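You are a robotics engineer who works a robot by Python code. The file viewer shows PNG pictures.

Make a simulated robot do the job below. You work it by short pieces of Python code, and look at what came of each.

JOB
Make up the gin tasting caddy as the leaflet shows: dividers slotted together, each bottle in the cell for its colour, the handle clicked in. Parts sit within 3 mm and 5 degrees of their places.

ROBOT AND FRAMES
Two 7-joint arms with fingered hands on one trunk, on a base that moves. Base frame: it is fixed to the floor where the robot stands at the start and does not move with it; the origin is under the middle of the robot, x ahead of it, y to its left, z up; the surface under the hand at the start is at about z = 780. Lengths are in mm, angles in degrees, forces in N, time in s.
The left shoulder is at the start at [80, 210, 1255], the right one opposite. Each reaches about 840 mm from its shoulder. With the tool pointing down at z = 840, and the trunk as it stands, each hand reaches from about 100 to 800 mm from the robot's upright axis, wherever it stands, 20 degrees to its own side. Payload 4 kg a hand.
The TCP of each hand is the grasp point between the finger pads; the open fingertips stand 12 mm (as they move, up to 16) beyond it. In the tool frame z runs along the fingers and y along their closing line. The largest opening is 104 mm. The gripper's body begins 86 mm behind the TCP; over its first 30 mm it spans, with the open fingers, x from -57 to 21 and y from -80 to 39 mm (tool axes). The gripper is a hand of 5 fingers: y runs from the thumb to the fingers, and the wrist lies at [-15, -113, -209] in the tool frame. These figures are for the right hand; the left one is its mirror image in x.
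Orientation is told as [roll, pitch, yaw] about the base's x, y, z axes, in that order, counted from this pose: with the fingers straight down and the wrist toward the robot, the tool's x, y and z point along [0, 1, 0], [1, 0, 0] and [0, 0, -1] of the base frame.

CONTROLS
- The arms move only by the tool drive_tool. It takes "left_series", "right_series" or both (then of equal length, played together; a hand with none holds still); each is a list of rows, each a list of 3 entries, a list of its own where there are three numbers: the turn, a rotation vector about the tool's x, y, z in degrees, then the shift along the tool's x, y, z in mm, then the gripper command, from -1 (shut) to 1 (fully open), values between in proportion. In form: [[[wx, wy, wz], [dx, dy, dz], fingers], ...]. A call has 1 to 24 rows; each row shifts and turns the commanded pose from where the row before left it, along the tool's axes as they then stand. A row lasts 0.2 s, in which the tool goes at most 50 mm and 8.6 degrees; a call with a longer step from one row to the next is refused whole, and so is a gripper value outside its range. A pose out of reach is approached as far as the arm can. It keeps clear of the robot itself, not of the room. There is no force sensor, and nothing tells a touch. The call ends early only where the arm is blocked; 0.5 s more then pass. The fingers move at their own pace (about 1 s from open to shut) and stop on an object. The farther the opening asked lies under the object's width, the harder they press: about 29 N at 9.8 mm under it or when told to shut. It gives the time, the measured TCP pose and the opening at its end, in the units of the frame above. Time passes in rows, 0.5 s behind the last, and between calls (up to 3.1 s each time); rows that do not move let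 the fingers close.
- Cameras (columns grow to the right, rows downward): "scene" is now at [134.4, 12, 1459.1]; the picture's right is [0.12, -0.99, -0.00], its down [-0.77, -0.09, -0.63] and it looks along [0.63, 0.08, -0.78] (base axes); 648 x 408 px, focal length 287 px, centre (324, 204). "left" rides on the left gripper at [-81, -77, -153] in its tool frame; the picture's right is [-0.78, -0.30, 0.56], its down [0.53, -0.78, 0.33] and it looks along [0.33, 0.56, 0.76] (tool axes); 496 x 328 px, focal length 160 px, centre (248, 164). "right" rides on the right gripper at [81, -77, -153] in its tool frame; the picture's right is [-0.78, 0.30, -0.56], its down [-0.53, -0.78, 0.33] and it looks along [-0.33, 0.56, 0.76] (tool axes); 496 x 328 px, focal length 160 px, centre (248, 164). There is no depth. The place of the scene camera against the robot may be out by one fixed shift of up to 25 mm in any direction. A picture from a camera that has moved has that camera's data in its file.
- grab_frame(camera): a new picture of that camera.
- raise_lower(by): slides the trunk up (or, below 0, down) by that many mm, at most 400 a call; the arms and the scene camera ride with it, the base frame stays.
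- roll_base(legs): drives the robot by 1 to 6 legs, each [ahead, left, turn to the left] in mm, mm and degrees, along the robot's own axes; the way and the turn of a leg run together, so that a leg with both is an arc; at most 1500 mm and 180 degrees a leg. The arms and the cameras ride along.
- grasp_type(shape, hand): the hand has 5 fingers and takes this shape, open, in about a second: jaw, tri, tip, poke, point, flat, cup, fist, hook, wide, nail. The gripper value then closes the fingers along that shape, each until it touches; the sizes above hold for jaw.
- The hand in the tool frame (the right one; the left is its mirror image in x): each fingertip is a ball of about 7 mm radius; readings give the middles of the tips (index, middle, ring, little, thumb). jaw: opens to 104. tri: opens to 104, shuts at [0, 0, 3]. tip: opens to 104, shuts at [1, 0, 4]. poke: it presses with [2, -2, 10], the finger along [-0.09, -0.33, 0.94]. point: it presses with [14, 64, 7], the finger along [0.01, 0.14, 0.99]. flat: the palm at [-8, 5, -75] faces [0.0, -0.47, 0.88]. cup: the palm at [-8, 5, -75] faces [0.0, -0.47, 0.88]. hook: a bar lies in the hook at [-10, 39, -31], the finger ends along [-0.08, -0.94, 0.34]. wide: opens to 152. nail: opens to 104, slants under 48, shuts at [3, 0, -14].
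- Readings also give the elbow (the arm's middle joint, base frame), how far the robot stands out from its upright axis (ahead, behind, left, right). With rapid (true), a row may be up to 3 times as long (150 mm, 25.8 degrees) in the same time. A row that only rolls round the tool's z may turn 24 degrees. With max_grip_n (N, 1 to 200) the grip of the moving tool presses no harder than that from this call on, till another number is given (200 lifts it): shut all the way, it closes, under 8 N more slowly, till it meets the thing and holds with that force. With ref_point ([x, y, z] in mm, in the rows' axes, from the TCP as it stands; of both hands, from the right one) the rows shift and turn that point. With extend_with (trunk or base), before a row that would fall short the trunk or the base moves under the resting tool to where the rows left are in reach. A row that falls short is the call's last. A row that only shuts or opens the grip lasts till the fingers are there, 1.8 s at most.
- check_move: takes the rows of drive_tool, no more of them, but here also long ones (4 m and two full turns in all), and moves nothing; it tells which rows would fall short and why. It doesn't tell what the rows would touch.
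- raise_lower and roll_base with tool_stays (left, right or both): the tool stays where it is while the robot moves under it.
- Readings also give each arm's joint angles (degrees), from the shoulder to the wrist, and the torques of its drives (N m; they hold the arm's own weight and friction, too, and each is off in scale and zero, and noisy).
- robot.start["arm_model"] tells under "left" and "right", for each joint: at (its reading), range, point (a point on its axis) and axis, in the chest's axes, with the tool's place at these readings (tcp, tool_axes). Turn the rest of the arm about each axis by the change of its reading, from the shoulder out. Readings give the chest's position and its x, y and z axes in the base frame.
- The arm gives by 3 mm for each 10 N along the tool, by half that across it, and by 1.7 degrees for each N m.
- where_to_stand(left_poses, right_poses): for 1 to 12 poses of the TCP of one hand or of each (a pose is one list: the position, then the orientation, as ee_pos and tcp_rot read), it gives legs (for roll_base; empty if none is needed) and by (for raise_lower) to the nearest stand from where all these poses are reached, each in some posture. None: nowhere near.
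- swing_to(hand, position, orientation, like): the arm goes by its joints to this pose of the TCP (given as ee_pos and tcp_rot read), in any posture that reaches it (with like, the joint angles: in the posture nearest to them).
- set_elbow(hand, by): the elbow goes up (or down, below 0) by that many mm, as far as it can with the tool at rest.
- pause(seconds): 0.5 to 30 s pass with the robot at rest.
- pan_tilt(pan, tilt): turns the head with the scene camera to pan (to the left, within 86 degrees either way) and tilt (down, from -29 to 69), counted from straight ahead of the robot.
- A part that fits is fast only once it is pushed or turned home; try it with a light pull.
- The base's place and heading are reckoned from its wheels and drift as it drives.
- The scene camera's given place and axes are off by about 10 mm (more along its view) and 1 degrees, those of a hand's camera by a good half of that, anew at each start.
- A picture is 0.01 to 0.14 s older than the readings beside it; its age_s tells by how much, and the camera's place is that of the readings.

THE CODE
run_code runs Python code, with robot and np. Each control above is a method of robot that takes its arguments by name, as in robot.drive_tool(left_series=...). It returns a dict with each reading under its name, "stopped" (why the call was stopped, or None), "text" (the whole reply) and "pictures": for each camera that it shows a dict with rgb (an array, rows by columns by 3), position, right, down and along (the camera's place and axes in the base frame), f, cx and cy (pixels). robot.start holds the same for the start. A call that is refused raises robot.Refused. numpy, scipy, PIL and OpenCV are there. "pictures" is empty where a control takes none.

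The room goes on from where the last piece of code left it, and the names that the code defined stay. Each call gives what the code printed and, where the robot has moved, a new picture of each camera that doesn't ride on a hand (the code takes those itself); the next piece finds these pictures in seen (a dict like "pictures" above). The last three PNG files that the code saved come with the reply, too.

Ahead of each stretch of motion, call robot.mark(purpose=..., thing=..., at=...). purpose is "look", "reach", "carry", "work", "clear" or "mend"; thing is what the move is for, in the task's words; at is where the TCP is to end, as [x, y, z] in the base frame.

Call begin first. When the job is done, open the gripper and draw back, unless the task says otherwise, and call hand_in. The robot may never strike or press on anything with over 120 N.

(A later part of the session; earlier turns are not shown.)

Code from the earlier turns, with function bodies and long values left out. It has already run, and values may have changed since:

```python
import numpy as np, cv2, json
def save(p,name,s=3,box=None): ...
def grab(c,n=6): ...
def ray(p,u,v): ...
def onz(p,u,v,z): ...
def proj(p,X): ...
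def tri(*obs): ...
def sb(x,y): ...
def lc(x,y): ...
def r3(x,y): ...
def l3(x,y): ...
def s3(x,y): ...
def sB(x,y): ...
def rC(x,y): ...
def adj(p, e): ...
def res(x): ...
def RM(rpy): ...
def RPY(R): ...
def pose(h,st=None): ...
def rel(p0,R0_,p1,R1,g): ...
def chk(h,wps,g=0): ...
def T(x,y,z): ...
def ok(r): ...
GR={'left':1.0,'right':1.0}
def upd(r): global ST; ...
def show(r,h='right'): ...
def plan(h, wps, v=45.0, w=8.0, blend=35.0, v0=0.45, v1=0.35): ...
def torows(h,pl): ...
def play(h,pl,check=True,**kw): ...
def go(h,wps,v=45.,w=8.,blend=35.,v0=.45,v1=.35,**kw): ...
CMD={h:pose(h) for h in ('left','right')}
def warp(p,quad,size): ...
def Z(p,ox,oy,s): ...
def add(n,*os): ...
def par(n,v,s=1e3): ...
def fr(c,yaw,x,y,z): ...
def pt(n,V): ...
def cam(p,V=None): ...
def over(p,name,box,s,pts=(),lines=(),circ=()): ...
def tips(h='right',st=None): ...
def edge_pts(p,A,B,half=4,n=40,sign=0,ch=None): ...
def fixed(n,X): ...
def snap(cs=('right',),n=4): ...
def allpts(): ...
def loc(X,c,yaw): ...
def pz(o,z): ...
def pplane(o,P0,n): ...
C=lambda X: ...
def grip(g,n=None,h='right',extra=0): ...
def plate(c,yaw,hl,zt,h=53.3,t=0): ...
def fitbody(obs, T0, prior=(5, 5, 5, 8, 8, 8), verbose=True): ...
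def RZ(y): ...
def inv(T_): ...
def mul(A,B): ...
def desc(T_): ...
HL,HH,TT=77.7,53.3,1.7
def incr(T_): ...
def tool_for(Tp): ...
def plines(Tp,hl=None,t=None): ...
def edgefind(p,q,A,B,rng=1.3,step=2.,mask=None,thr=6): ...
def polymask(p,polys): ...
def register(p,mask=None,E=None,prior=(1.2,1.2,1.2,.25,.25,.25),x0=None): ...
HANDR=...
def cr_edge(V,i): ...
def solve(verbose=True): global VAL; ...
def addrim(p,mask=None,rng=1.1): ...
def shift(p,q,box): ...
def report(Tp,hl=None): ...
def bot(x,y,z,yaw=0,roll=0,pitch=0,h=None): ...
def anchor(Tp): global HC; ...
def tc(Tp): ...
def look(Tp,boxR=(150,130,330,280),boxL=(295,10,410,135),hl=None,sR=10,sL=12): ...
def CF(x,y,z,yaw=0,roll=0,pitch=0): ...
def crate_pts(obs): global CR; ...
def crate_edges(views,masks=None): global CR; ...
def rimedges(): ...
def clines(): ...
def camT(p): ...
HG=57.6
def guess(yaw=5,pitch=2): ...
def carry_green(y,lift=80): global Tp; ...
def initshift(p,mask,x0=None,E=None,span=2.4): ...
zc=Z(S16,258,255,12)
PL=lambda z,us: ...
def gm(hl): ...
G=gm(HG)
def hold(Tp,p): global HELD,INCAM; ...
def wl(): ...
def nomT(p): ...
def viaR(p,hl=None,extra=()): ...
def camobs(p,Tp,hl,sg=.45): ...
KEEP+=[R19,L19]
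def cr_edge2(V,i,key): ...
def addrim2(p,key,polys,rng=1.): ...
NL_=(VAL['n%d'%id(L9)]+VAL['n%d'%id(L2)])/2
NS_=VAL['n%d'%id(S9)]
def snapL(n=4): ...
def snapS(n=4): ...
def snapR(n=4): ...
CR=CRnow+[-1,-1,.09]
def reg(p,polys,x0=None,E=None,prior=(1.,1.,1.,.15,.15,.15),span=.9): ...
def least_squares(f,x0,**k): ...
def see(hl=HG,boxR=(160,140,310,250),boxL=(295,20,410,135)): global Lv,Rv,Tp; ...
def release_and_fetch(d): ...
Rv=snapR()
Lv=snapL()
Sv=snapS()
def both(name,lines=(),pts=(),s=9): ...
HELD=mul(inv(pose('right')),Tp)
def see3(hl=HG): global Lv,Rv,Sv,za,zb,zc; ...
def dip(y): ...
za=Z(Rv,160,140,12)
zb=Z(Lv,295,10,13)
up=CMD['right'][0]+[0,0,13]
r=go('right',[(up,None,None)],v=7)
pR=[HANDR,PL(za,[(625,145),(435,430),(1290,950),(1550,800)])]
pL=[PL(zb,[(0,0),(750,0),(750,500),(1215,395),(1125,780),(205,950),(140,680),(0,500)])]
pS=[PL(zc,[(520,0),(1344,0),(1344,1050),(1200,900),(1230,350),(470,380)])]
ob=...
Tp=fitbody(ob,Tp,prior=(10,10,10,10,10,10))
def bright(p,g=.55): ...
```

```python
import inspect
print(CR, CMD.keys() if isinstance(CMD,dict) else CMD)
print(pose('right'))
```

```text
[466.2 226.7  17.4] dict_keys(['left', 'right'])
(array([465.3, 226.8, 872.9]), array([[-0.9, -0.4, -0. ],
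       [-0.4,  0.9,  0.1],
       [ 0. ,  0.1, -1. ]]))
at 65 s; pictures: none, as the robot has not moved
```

```python
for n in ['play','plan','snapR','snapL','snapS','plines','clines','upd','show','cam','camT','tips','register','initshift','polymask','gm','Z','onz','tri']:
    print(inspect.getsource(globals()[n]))
print(CMD['right'][0], RPY(CMD['right'][1]), GR)
report(Tp,HG)
see3()
```

```text
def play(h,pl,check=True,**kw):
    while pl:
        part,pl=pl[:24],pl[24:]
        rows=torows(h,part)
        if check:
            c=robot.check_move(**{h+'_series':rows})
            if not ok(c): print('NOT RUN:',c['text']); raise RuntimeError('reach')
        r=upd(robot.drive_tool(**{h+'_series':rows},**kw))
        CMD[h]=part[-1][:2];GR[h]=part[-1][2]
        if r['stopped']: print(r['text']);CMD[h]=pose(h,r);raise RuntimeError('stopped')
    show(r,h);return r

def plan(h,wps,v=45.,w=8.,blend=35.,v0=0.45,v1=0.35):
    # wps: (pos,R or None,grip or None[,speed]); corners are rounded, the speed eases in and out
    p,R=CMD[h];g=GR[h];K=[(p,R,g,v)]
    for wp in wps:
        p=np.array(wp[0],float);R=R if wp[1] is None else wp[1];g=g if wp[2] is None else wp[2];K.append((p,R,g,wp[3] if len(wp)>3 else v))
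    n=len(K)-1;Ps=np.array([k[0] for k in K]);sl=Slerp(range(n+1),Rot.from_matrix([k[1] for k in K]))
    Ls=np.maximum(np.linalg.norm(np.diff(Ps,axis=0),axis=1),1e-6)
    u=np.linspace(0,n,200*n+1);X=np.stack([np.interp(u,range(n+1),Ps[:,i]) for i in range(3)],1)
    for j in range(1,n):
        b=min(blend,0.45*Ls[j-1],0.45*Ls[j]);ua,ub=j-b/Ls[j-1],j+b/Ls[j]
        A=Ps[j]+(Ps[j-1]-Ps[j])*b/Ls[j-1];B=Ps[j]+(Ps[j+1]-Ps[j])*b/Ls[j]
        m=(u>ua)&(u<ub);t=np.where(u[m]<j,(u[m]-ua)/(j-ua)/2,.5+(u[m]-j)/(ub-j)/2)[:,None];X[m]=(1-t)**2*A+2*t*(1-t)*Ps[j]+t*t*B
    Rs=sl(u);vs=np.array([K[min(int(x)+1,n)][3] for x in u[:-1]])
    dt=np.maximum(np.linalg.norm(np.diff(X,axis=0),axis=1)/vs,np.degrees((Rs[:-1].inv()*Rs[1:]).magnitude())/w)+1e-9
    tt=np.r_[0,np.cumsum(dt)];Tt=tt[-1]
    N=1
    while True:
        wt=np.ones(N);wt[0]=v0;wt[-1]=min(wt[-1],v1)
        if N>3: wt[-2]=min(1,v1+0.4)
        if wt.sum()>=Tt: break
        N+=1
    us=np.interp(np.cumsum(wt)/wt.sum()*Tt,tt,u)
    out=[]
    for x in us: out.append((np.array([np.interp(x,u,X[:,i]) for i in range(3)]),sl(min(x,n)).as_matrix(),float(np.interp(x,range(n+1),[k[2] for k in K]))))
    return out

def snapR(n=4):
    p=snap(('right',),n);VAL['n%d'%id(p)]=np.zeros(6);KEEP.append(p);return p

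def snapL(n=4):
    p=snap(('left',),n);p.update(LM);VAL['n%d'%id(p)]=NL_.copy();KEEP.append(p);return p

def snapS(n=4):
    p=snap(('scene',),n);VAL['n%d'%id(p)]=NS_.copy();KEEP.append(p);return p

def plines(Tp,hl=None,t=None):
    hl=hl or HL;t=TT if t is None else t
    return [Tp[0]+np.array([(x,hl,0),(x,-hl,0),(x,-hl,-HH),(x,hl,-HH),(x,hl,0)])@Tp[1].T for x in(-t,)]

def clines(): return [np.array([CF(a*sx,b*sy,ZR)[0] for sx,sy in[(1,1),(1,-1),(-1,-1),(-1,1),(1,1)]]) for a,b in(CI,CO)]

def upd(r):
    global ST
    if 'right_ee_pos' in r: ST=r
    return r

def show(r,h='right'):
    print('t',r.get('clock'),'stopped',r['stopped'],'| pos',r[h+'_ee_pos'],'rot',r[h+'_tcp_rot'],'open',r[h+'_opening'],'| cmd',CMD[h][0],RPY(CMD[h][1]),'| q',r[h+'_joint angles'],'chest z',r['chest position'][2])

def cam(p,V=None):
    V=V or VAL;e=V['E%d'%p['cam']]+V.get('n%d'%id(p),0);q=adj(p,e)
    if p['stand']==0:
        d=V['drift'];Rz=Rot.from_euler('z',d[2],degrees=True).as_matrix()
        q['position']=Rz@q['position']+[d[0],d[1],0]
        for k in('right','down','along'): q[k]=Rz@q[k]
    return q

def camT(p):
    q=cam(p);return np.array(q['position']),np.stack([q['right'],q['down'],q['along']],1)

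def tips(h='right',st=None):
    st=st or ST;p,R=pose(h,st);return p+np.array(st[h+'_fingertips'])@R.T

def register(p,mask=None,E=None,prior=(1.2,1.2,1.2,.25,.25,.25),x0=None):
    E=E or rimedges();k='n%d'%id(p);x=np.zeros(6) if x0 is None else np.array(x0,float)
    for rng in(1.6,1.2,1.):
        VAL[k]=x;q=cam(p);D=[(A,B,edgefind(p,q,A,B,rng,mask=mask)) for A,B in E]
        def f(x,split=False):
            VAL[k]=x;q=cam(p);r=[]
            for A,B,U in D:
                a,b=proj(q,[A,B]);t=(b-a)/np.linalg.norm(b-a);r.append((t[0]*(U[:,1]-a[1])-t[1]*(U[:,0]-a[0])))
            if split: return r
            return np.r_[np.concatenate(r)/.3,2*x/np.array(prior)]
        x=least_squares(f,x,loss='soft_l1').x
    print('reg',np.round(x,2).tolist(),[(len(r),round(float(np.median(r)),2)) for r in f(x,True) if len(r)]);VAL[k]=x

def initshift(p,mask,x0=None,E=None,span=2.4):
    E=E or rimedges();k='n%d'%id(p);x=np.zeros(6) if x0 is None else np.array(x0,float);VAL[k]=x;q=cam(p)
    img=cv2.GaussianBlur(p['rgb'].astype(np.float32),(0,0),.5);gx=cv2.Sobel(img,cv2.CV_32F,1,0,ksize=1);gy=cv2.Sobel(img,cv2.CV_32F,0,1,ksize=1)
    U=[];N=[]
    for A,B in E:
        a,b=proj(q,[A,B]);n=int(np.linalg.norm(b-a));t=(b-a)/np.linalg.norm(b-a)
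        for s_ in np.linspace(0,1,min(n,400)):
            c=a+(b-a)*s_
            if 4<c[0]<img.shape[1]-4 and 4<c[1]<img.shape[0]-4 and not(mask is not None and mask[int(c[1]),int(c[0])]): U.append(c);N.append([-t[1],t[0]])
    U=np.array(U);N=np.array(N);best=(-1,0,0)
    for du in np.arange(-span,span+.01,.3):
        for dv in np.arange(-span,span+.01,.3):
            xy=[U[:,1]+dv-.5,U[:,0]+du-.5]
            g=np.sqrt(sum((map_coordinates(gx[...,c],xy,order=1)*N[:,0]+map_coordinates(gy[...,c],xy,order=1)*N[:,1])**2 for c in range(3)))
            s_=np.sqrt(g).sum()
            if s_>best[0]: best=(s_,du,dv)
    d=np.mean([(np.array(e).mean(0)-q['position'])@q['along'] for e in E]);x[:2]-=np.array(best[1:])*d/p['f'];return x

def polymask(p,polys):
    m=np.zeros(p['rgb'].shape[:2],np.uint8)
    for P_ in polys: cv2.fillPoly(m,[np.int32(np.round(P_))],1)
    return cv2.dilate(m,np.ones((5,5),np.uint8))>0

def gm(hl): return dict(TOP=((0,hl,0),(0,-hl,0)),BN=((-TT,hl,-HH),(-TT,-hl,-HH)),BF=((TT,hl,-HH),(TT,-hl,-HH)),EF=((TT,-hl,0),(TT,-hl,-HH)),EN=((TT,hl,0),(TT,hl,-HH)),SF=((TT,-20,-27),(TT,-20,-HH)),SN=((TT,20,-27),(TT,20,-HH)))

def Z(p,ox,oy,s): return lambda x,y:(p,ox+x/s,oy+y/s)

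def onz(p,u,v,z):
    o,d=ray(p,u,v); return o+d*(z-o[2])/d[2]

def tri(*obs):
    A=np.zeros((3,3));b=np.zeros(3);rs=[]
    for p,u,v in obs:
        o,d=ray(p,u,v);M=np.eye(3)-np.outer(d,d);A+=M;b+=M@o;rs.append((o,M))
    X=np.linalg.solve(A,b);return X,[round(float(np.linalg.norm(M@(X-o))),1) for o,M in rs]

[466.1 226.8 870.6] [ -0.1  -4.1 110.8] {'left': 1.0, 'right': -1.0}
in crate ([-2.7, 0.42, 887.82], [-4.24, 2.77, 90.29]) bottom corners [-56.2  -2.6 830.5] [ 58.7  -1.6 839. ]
at 65 s; pictures: a.png, b.png, c.png
```

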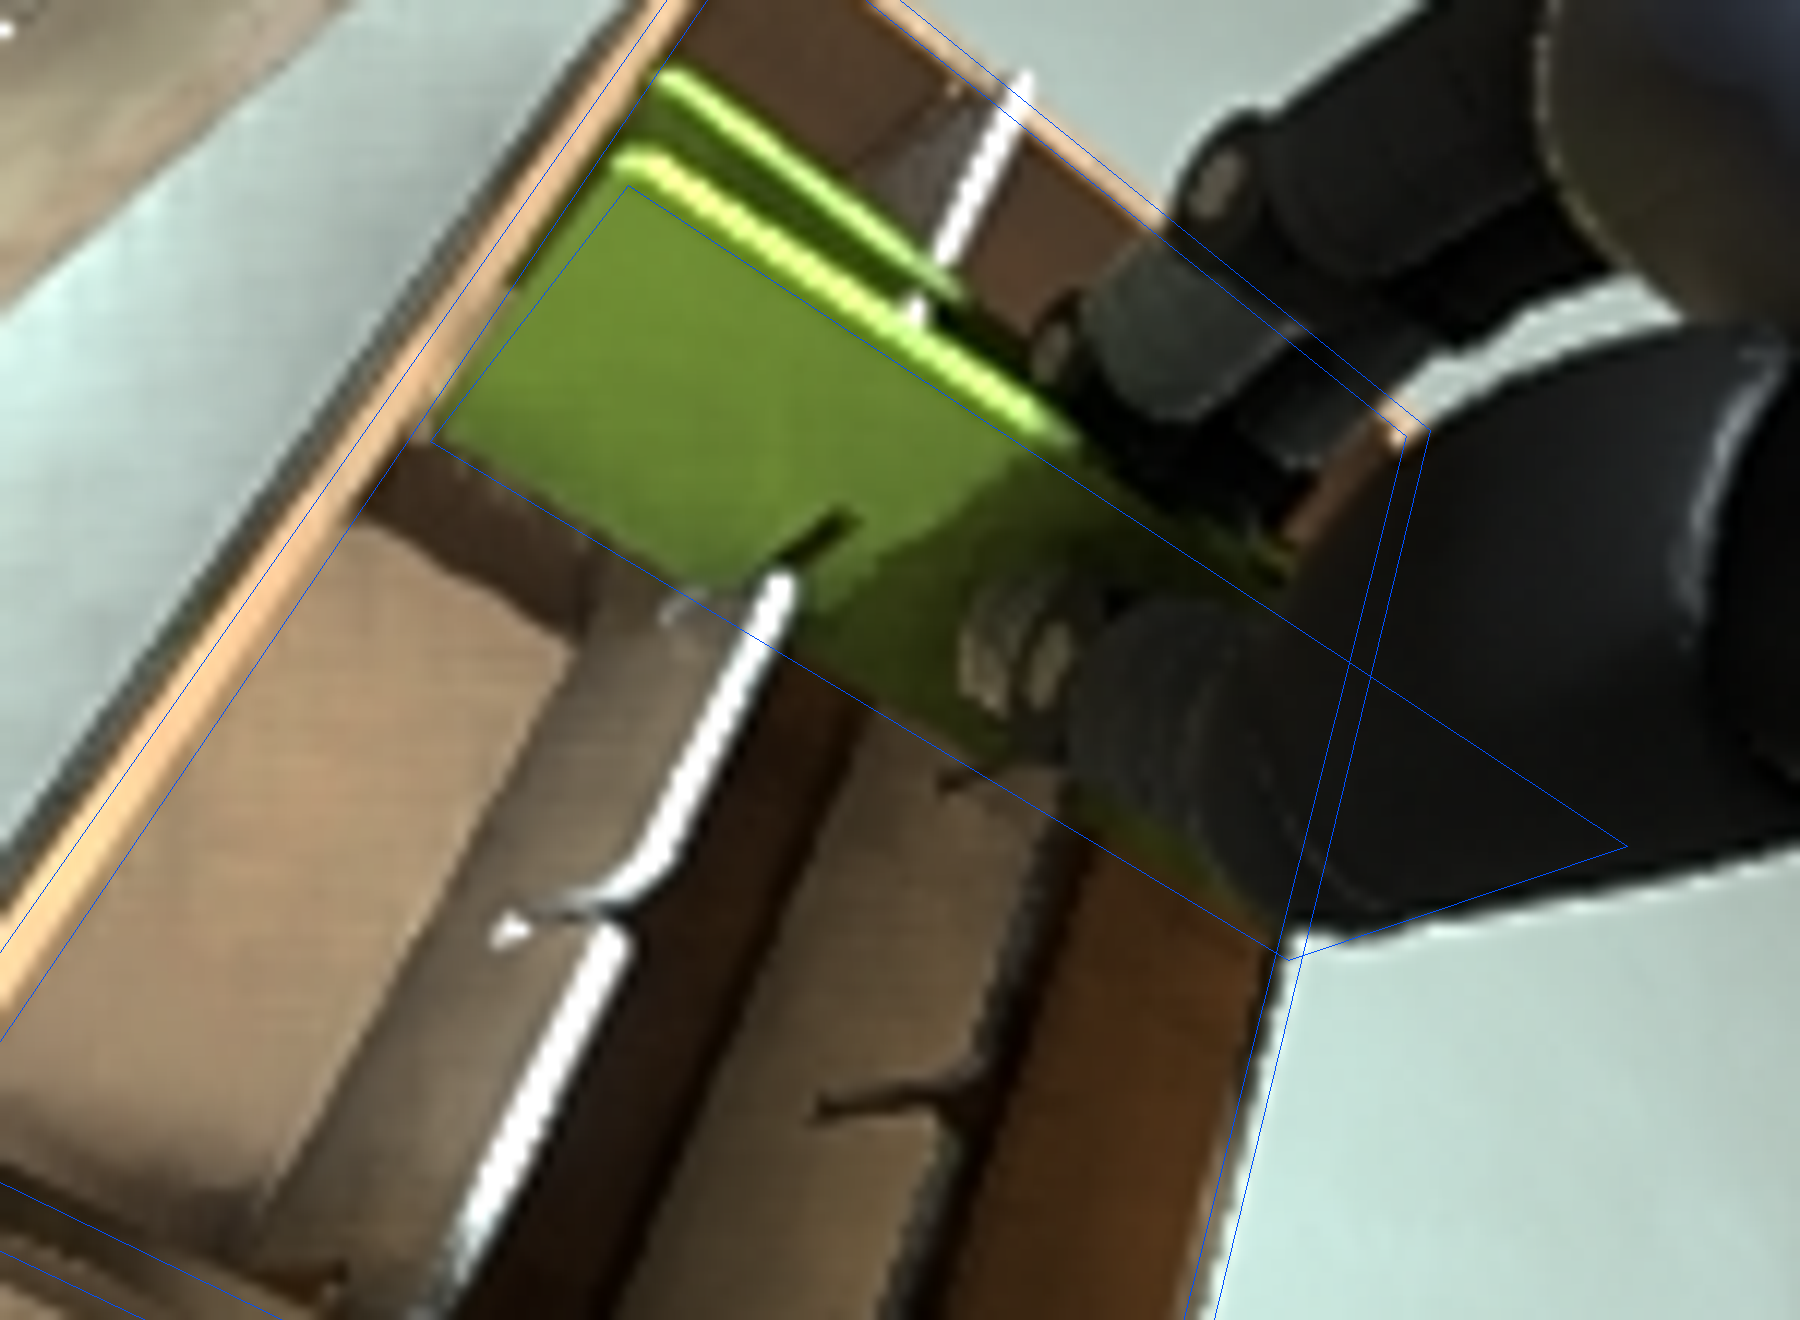

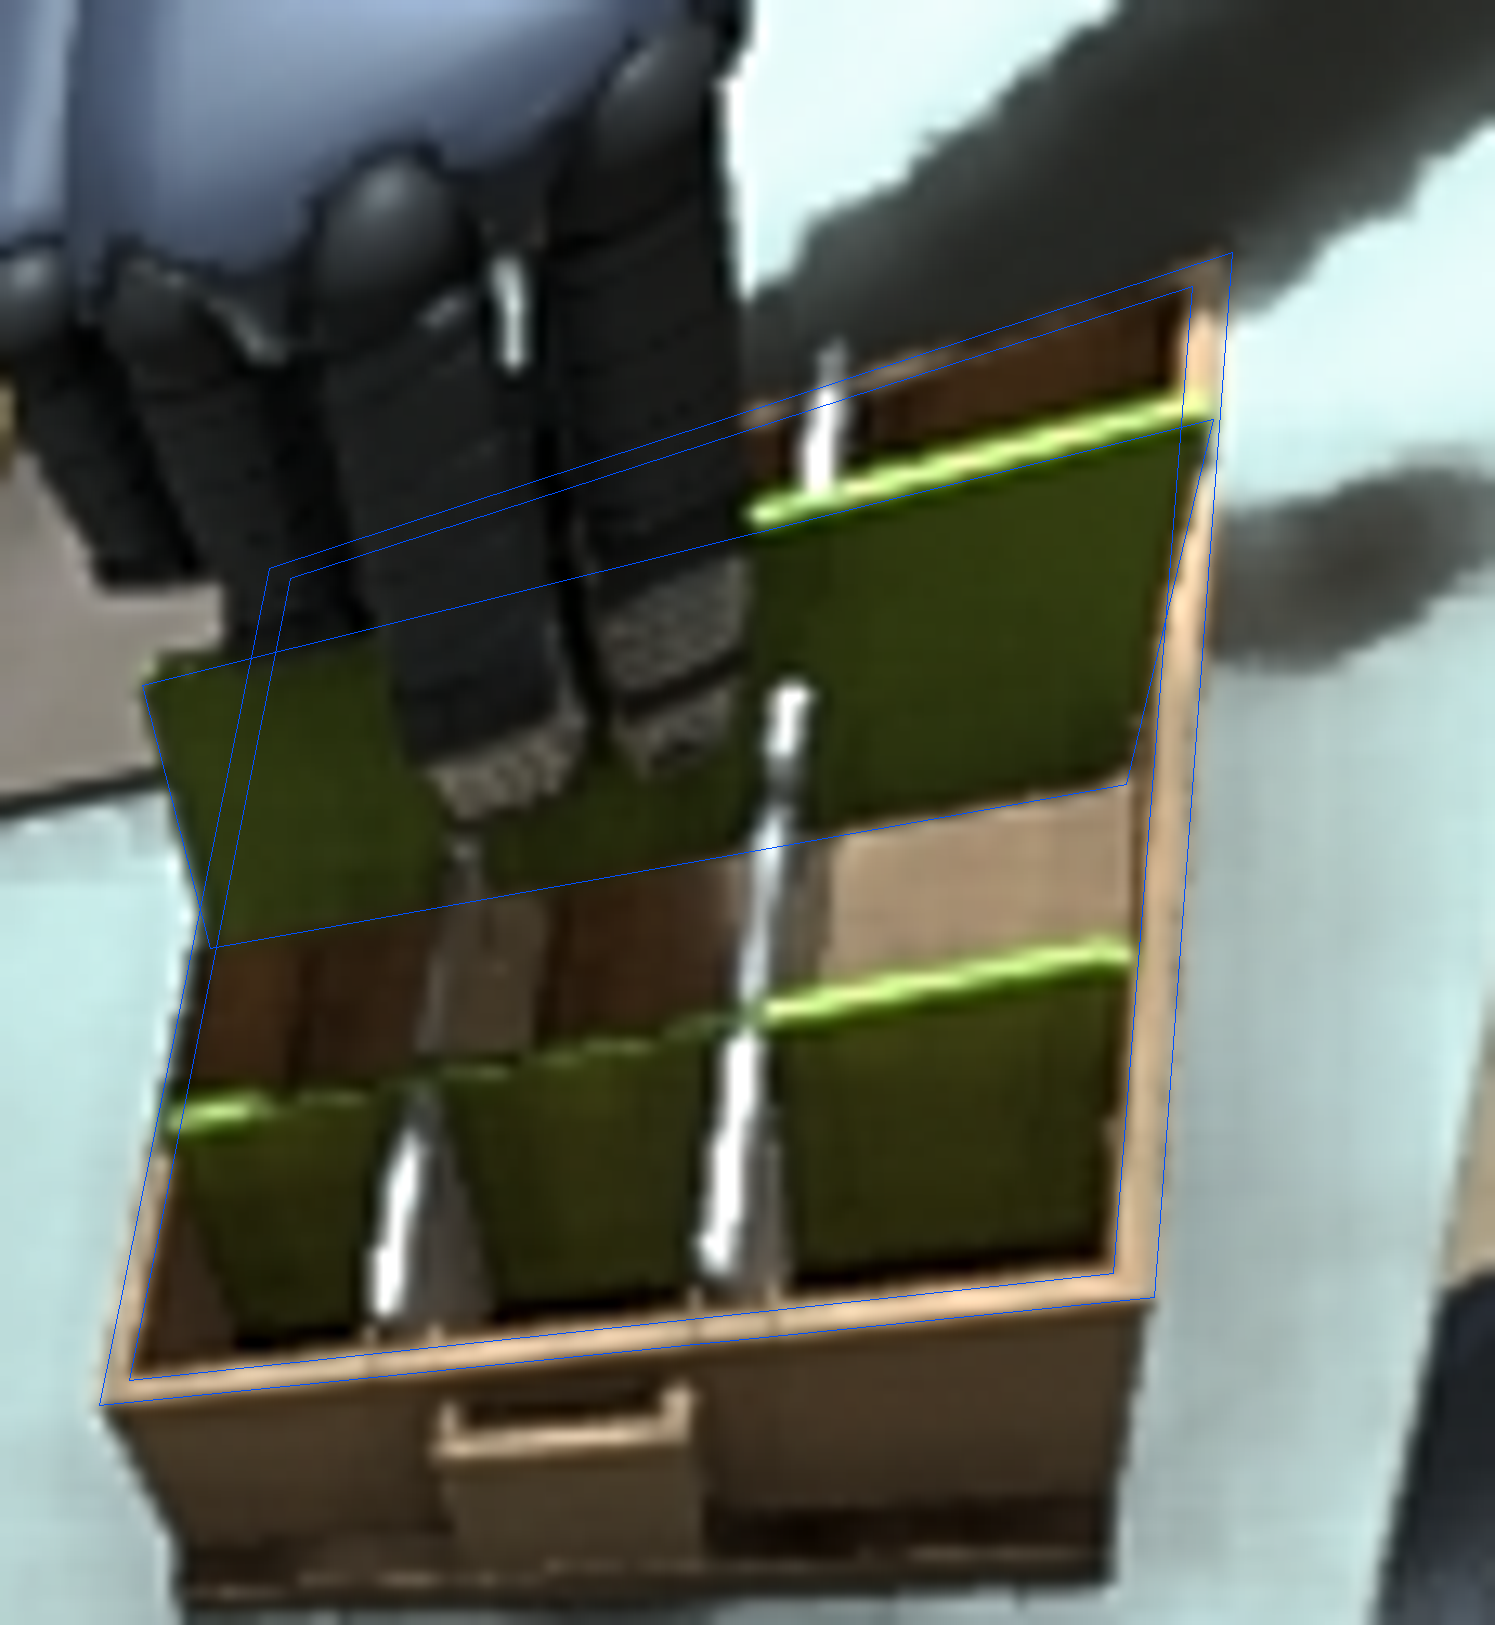

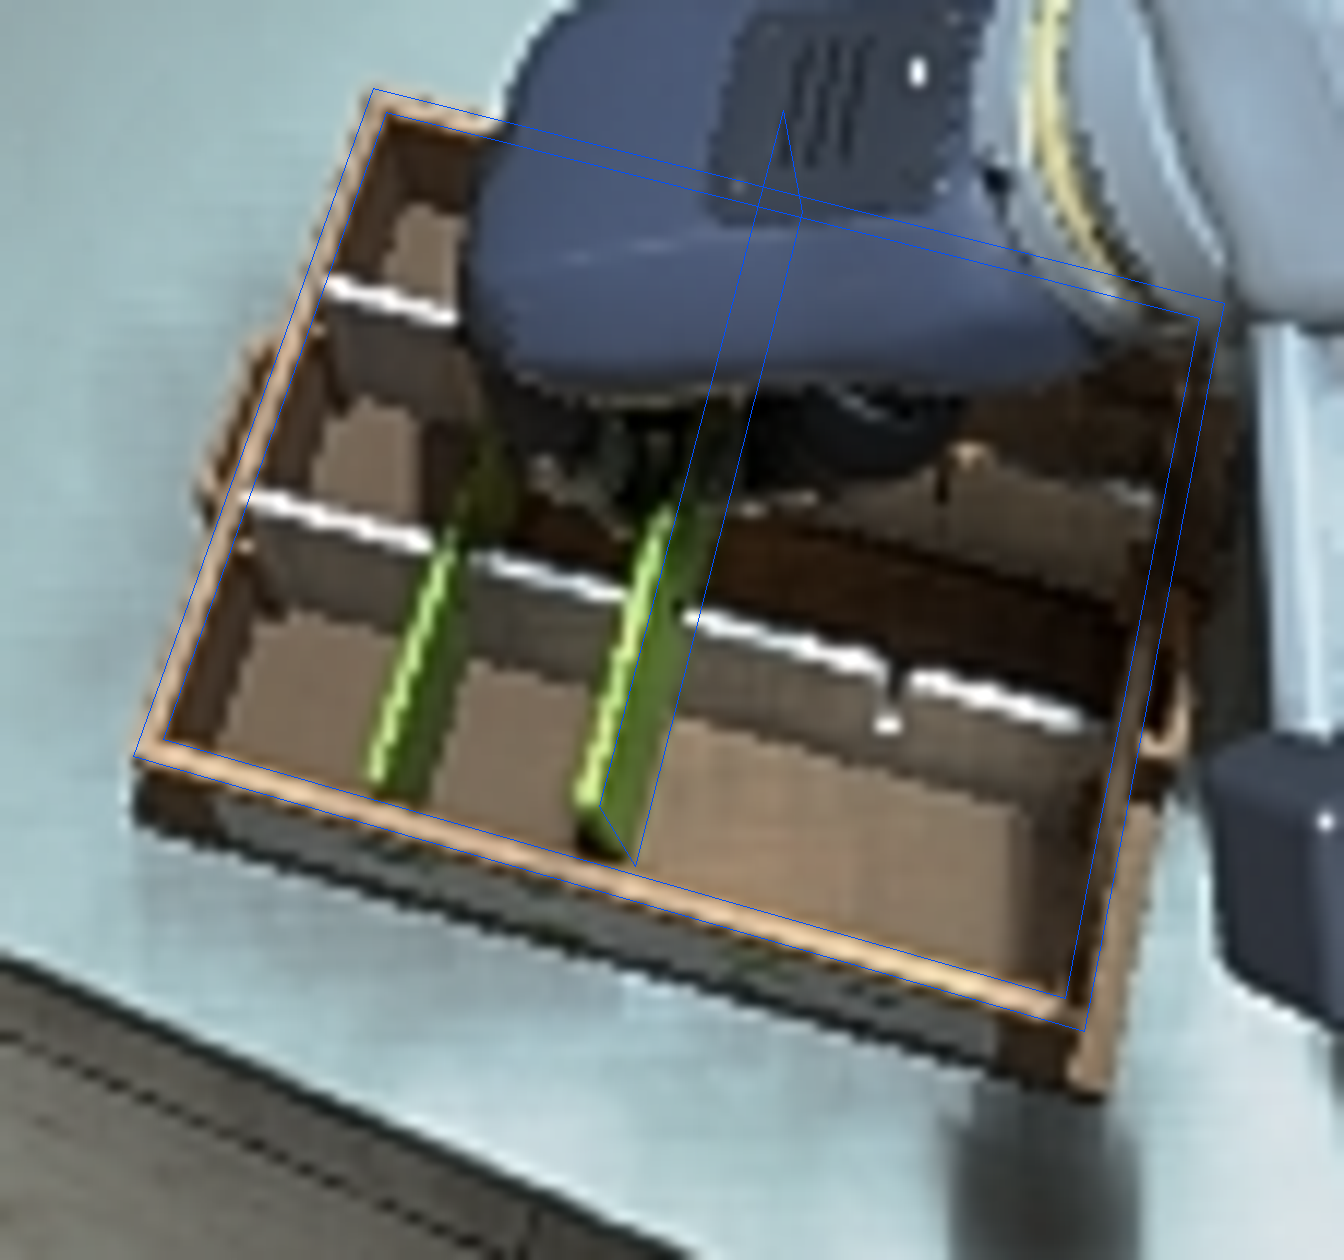

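```python
robot.mark(purpose='carry',thing='cross divider',at=list(map(float,tc(bot(0,-.4,793.5,yaw=90))[0])))
A=tc(bot(-.5,-.7,836,yaw=90,roll=-3,pitch=.3))
print(A[0],RPY(A[1]))
r=go('right',[A+(None,6)])
see(boxL=(295,10,410,135))
```

```text
[465.2 226.4 871.9] [  1.   -6.7 110.3]
t 65.2 stopped None | pos [463.7, 226.6, 872.9] rot [0.7, -6.7, 110.3] open 0.0 | cmd [465.2 226.4 871.9] [  1.   -6.7 110.3] | q [-11.7, 2.7, -14.9, 106.0, 36.9, -83.3, -53.1] chest z 1253.7
reg [0.45, 2.45, -0.33, 0.08, 0.03, 0.14] [(19, 0.01), (40, 0.1), (44, -0.11), (19, 0.08), (33, 0.01), (50, 0.0), (61, -0.01), (2, 0.18)]
in crate ([-3.85, -0.3, 889.37], [-3.46, 0.35, 89.8]) bottom corners [-58.1  -0.5 832.7] [ 56.9  -0.8 839.6]
at 65 s; pictures: scene, a.png, b.png
```

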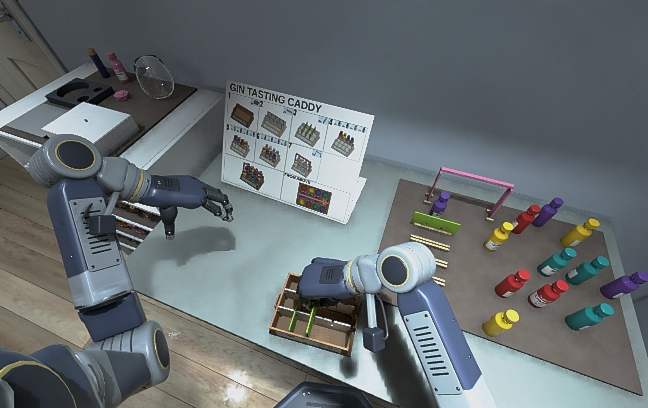

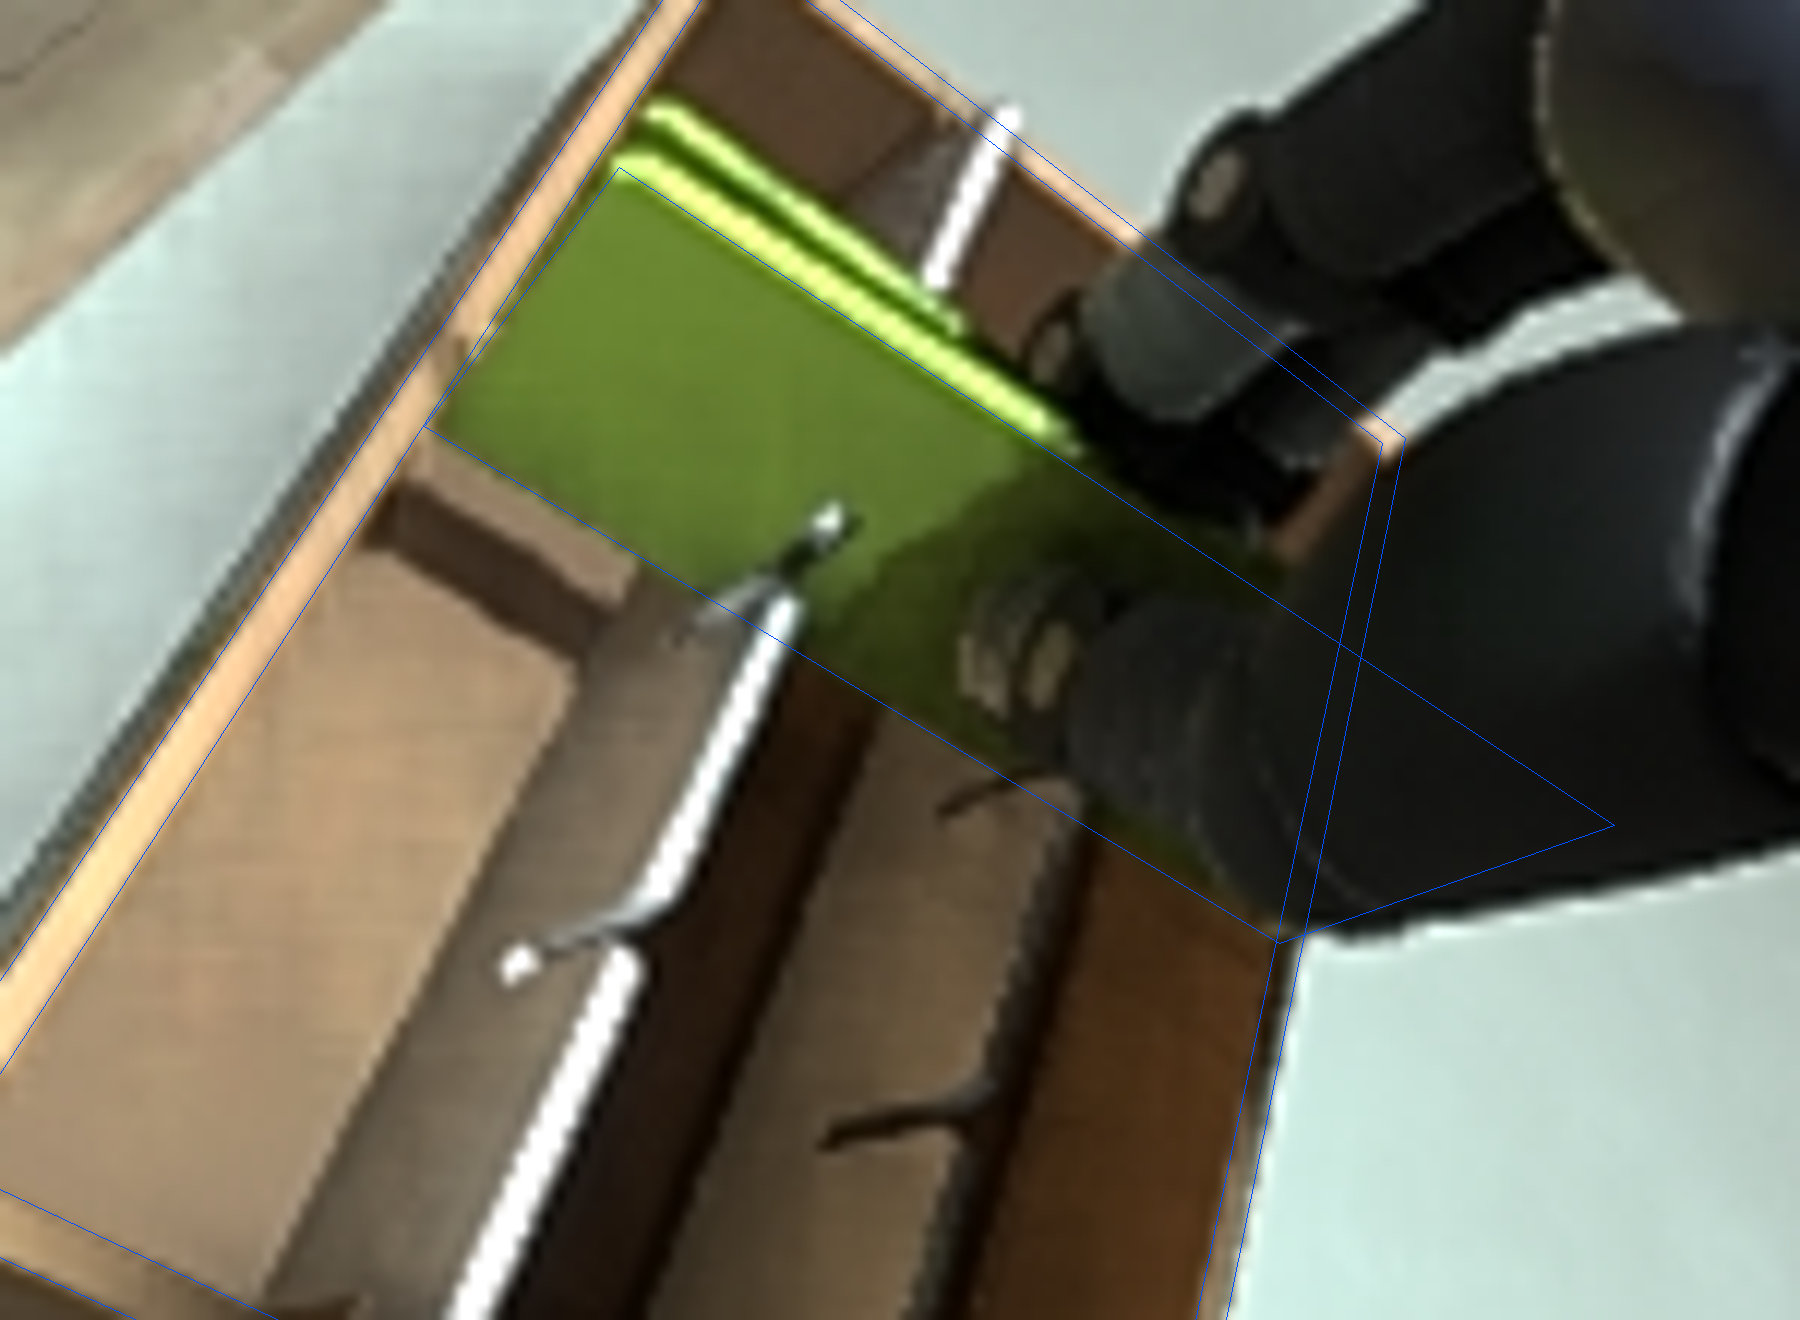

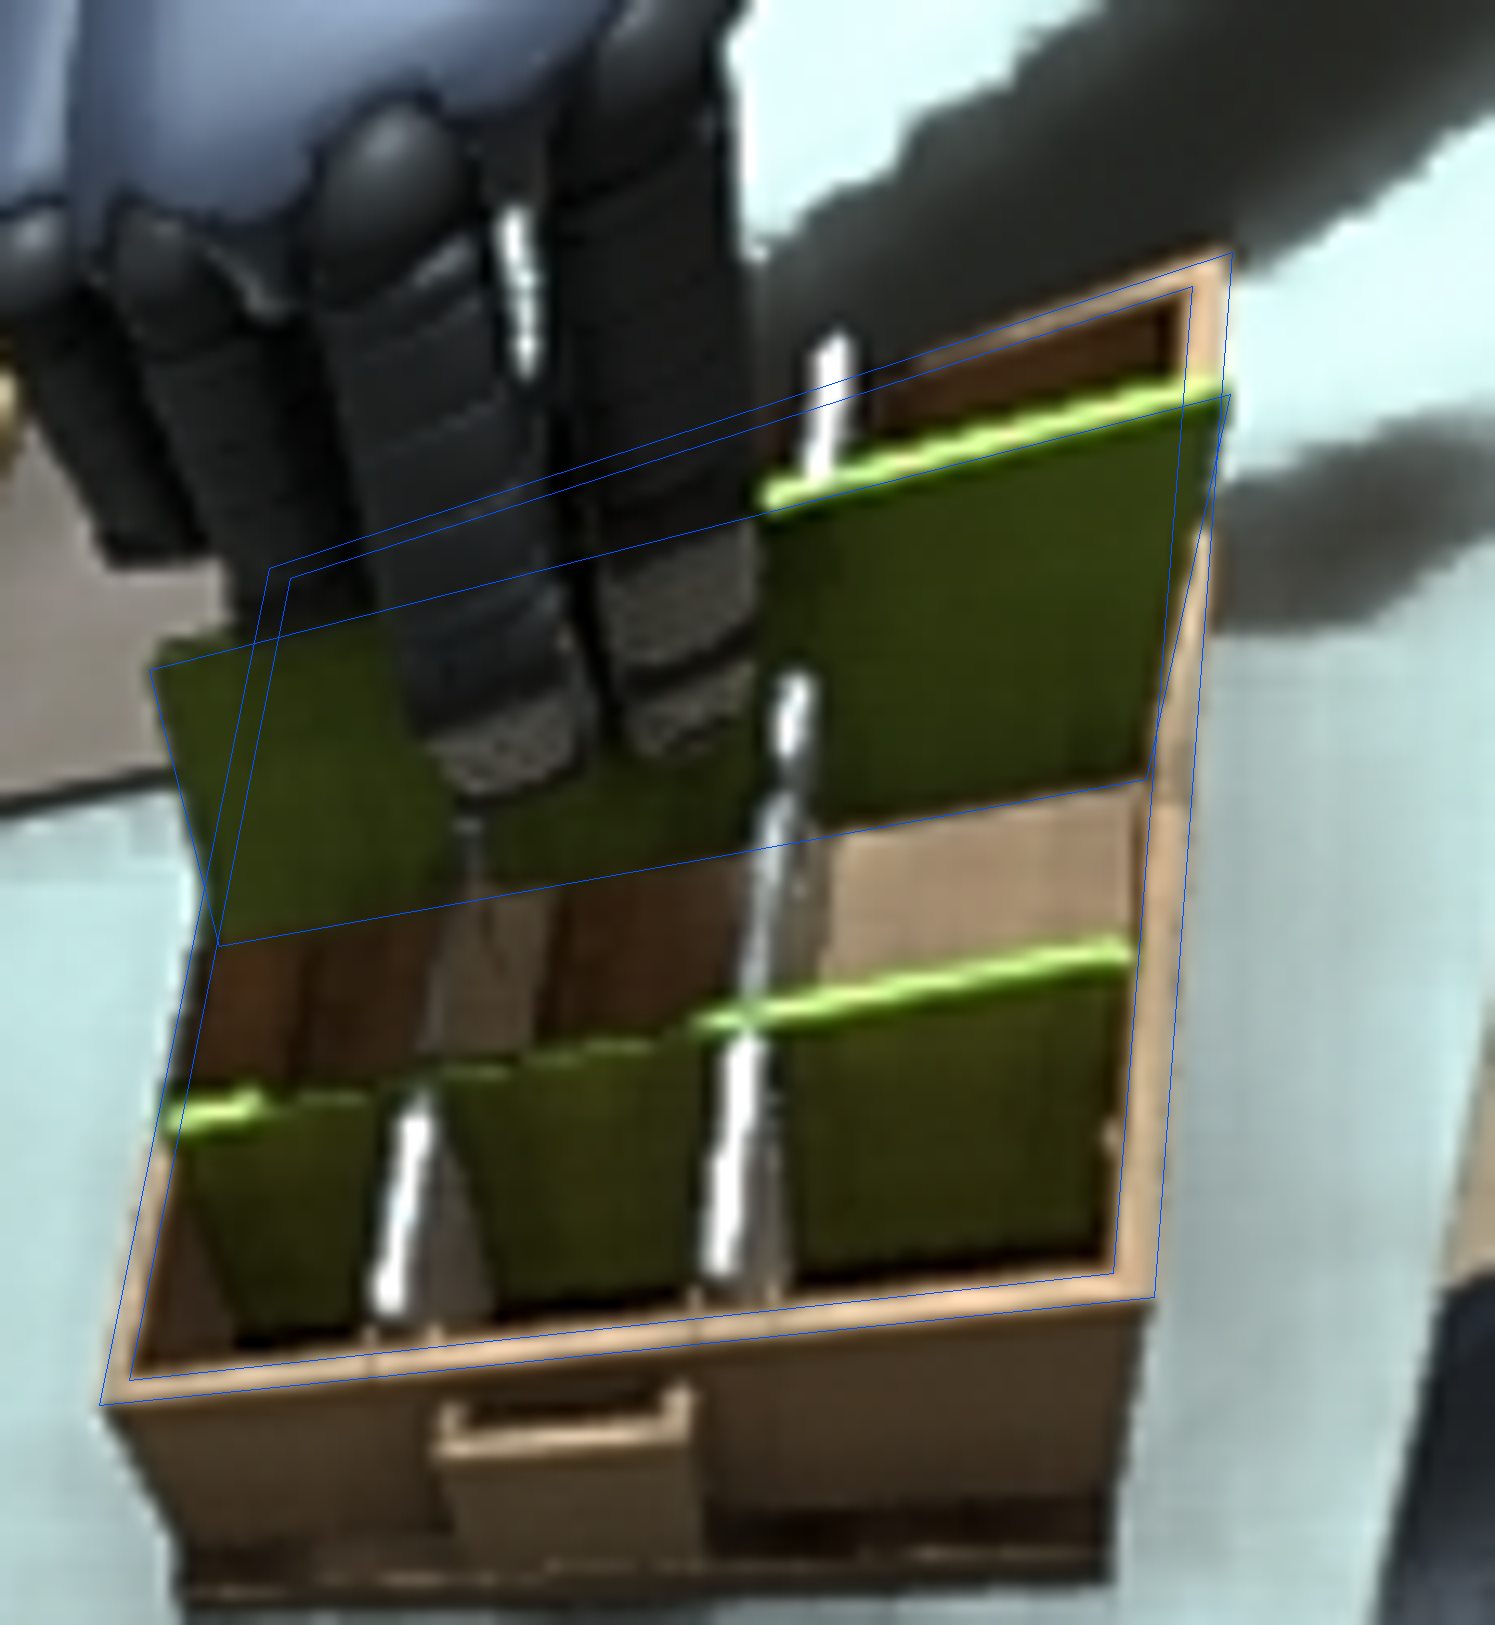

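```python
anchor(Tp)
A=tc(bot(-.5,-.5,825,yaw=90,roll=0,pitch=0))
r=go('right',[A+(None,6)])
see(boxL=(295,10,410,135))
```

```text
t 66.4 stopped None | pos [466.9, 226.4, 862.3] rot [4.6, -7.3, 110.3] open 0.0 | cmd [467.4 227.  860.7] [  4.4  -7.2 110.1] | q [-10.7, 4.1, -13.9, 101.7, 40.5, -84.2, -54.3] chest z 1253.7
reg [0.89, -0.28, 0.49, 0.07, 0.08, 0.05] [(24, -0.27), (57, 0.05), (45, -0.23), (35, 0.14), (23, -0.36), (67, 0.3), (19, 0.01)]
in crate ([-0.48, 3.1, 878.05], [0.49, -0.11, 90.22]) bottom corners [-58.5   3.  825.2] [ 56.7   3.4 824.3]
at 66 s; pictures: scene, a.png, b.png
```

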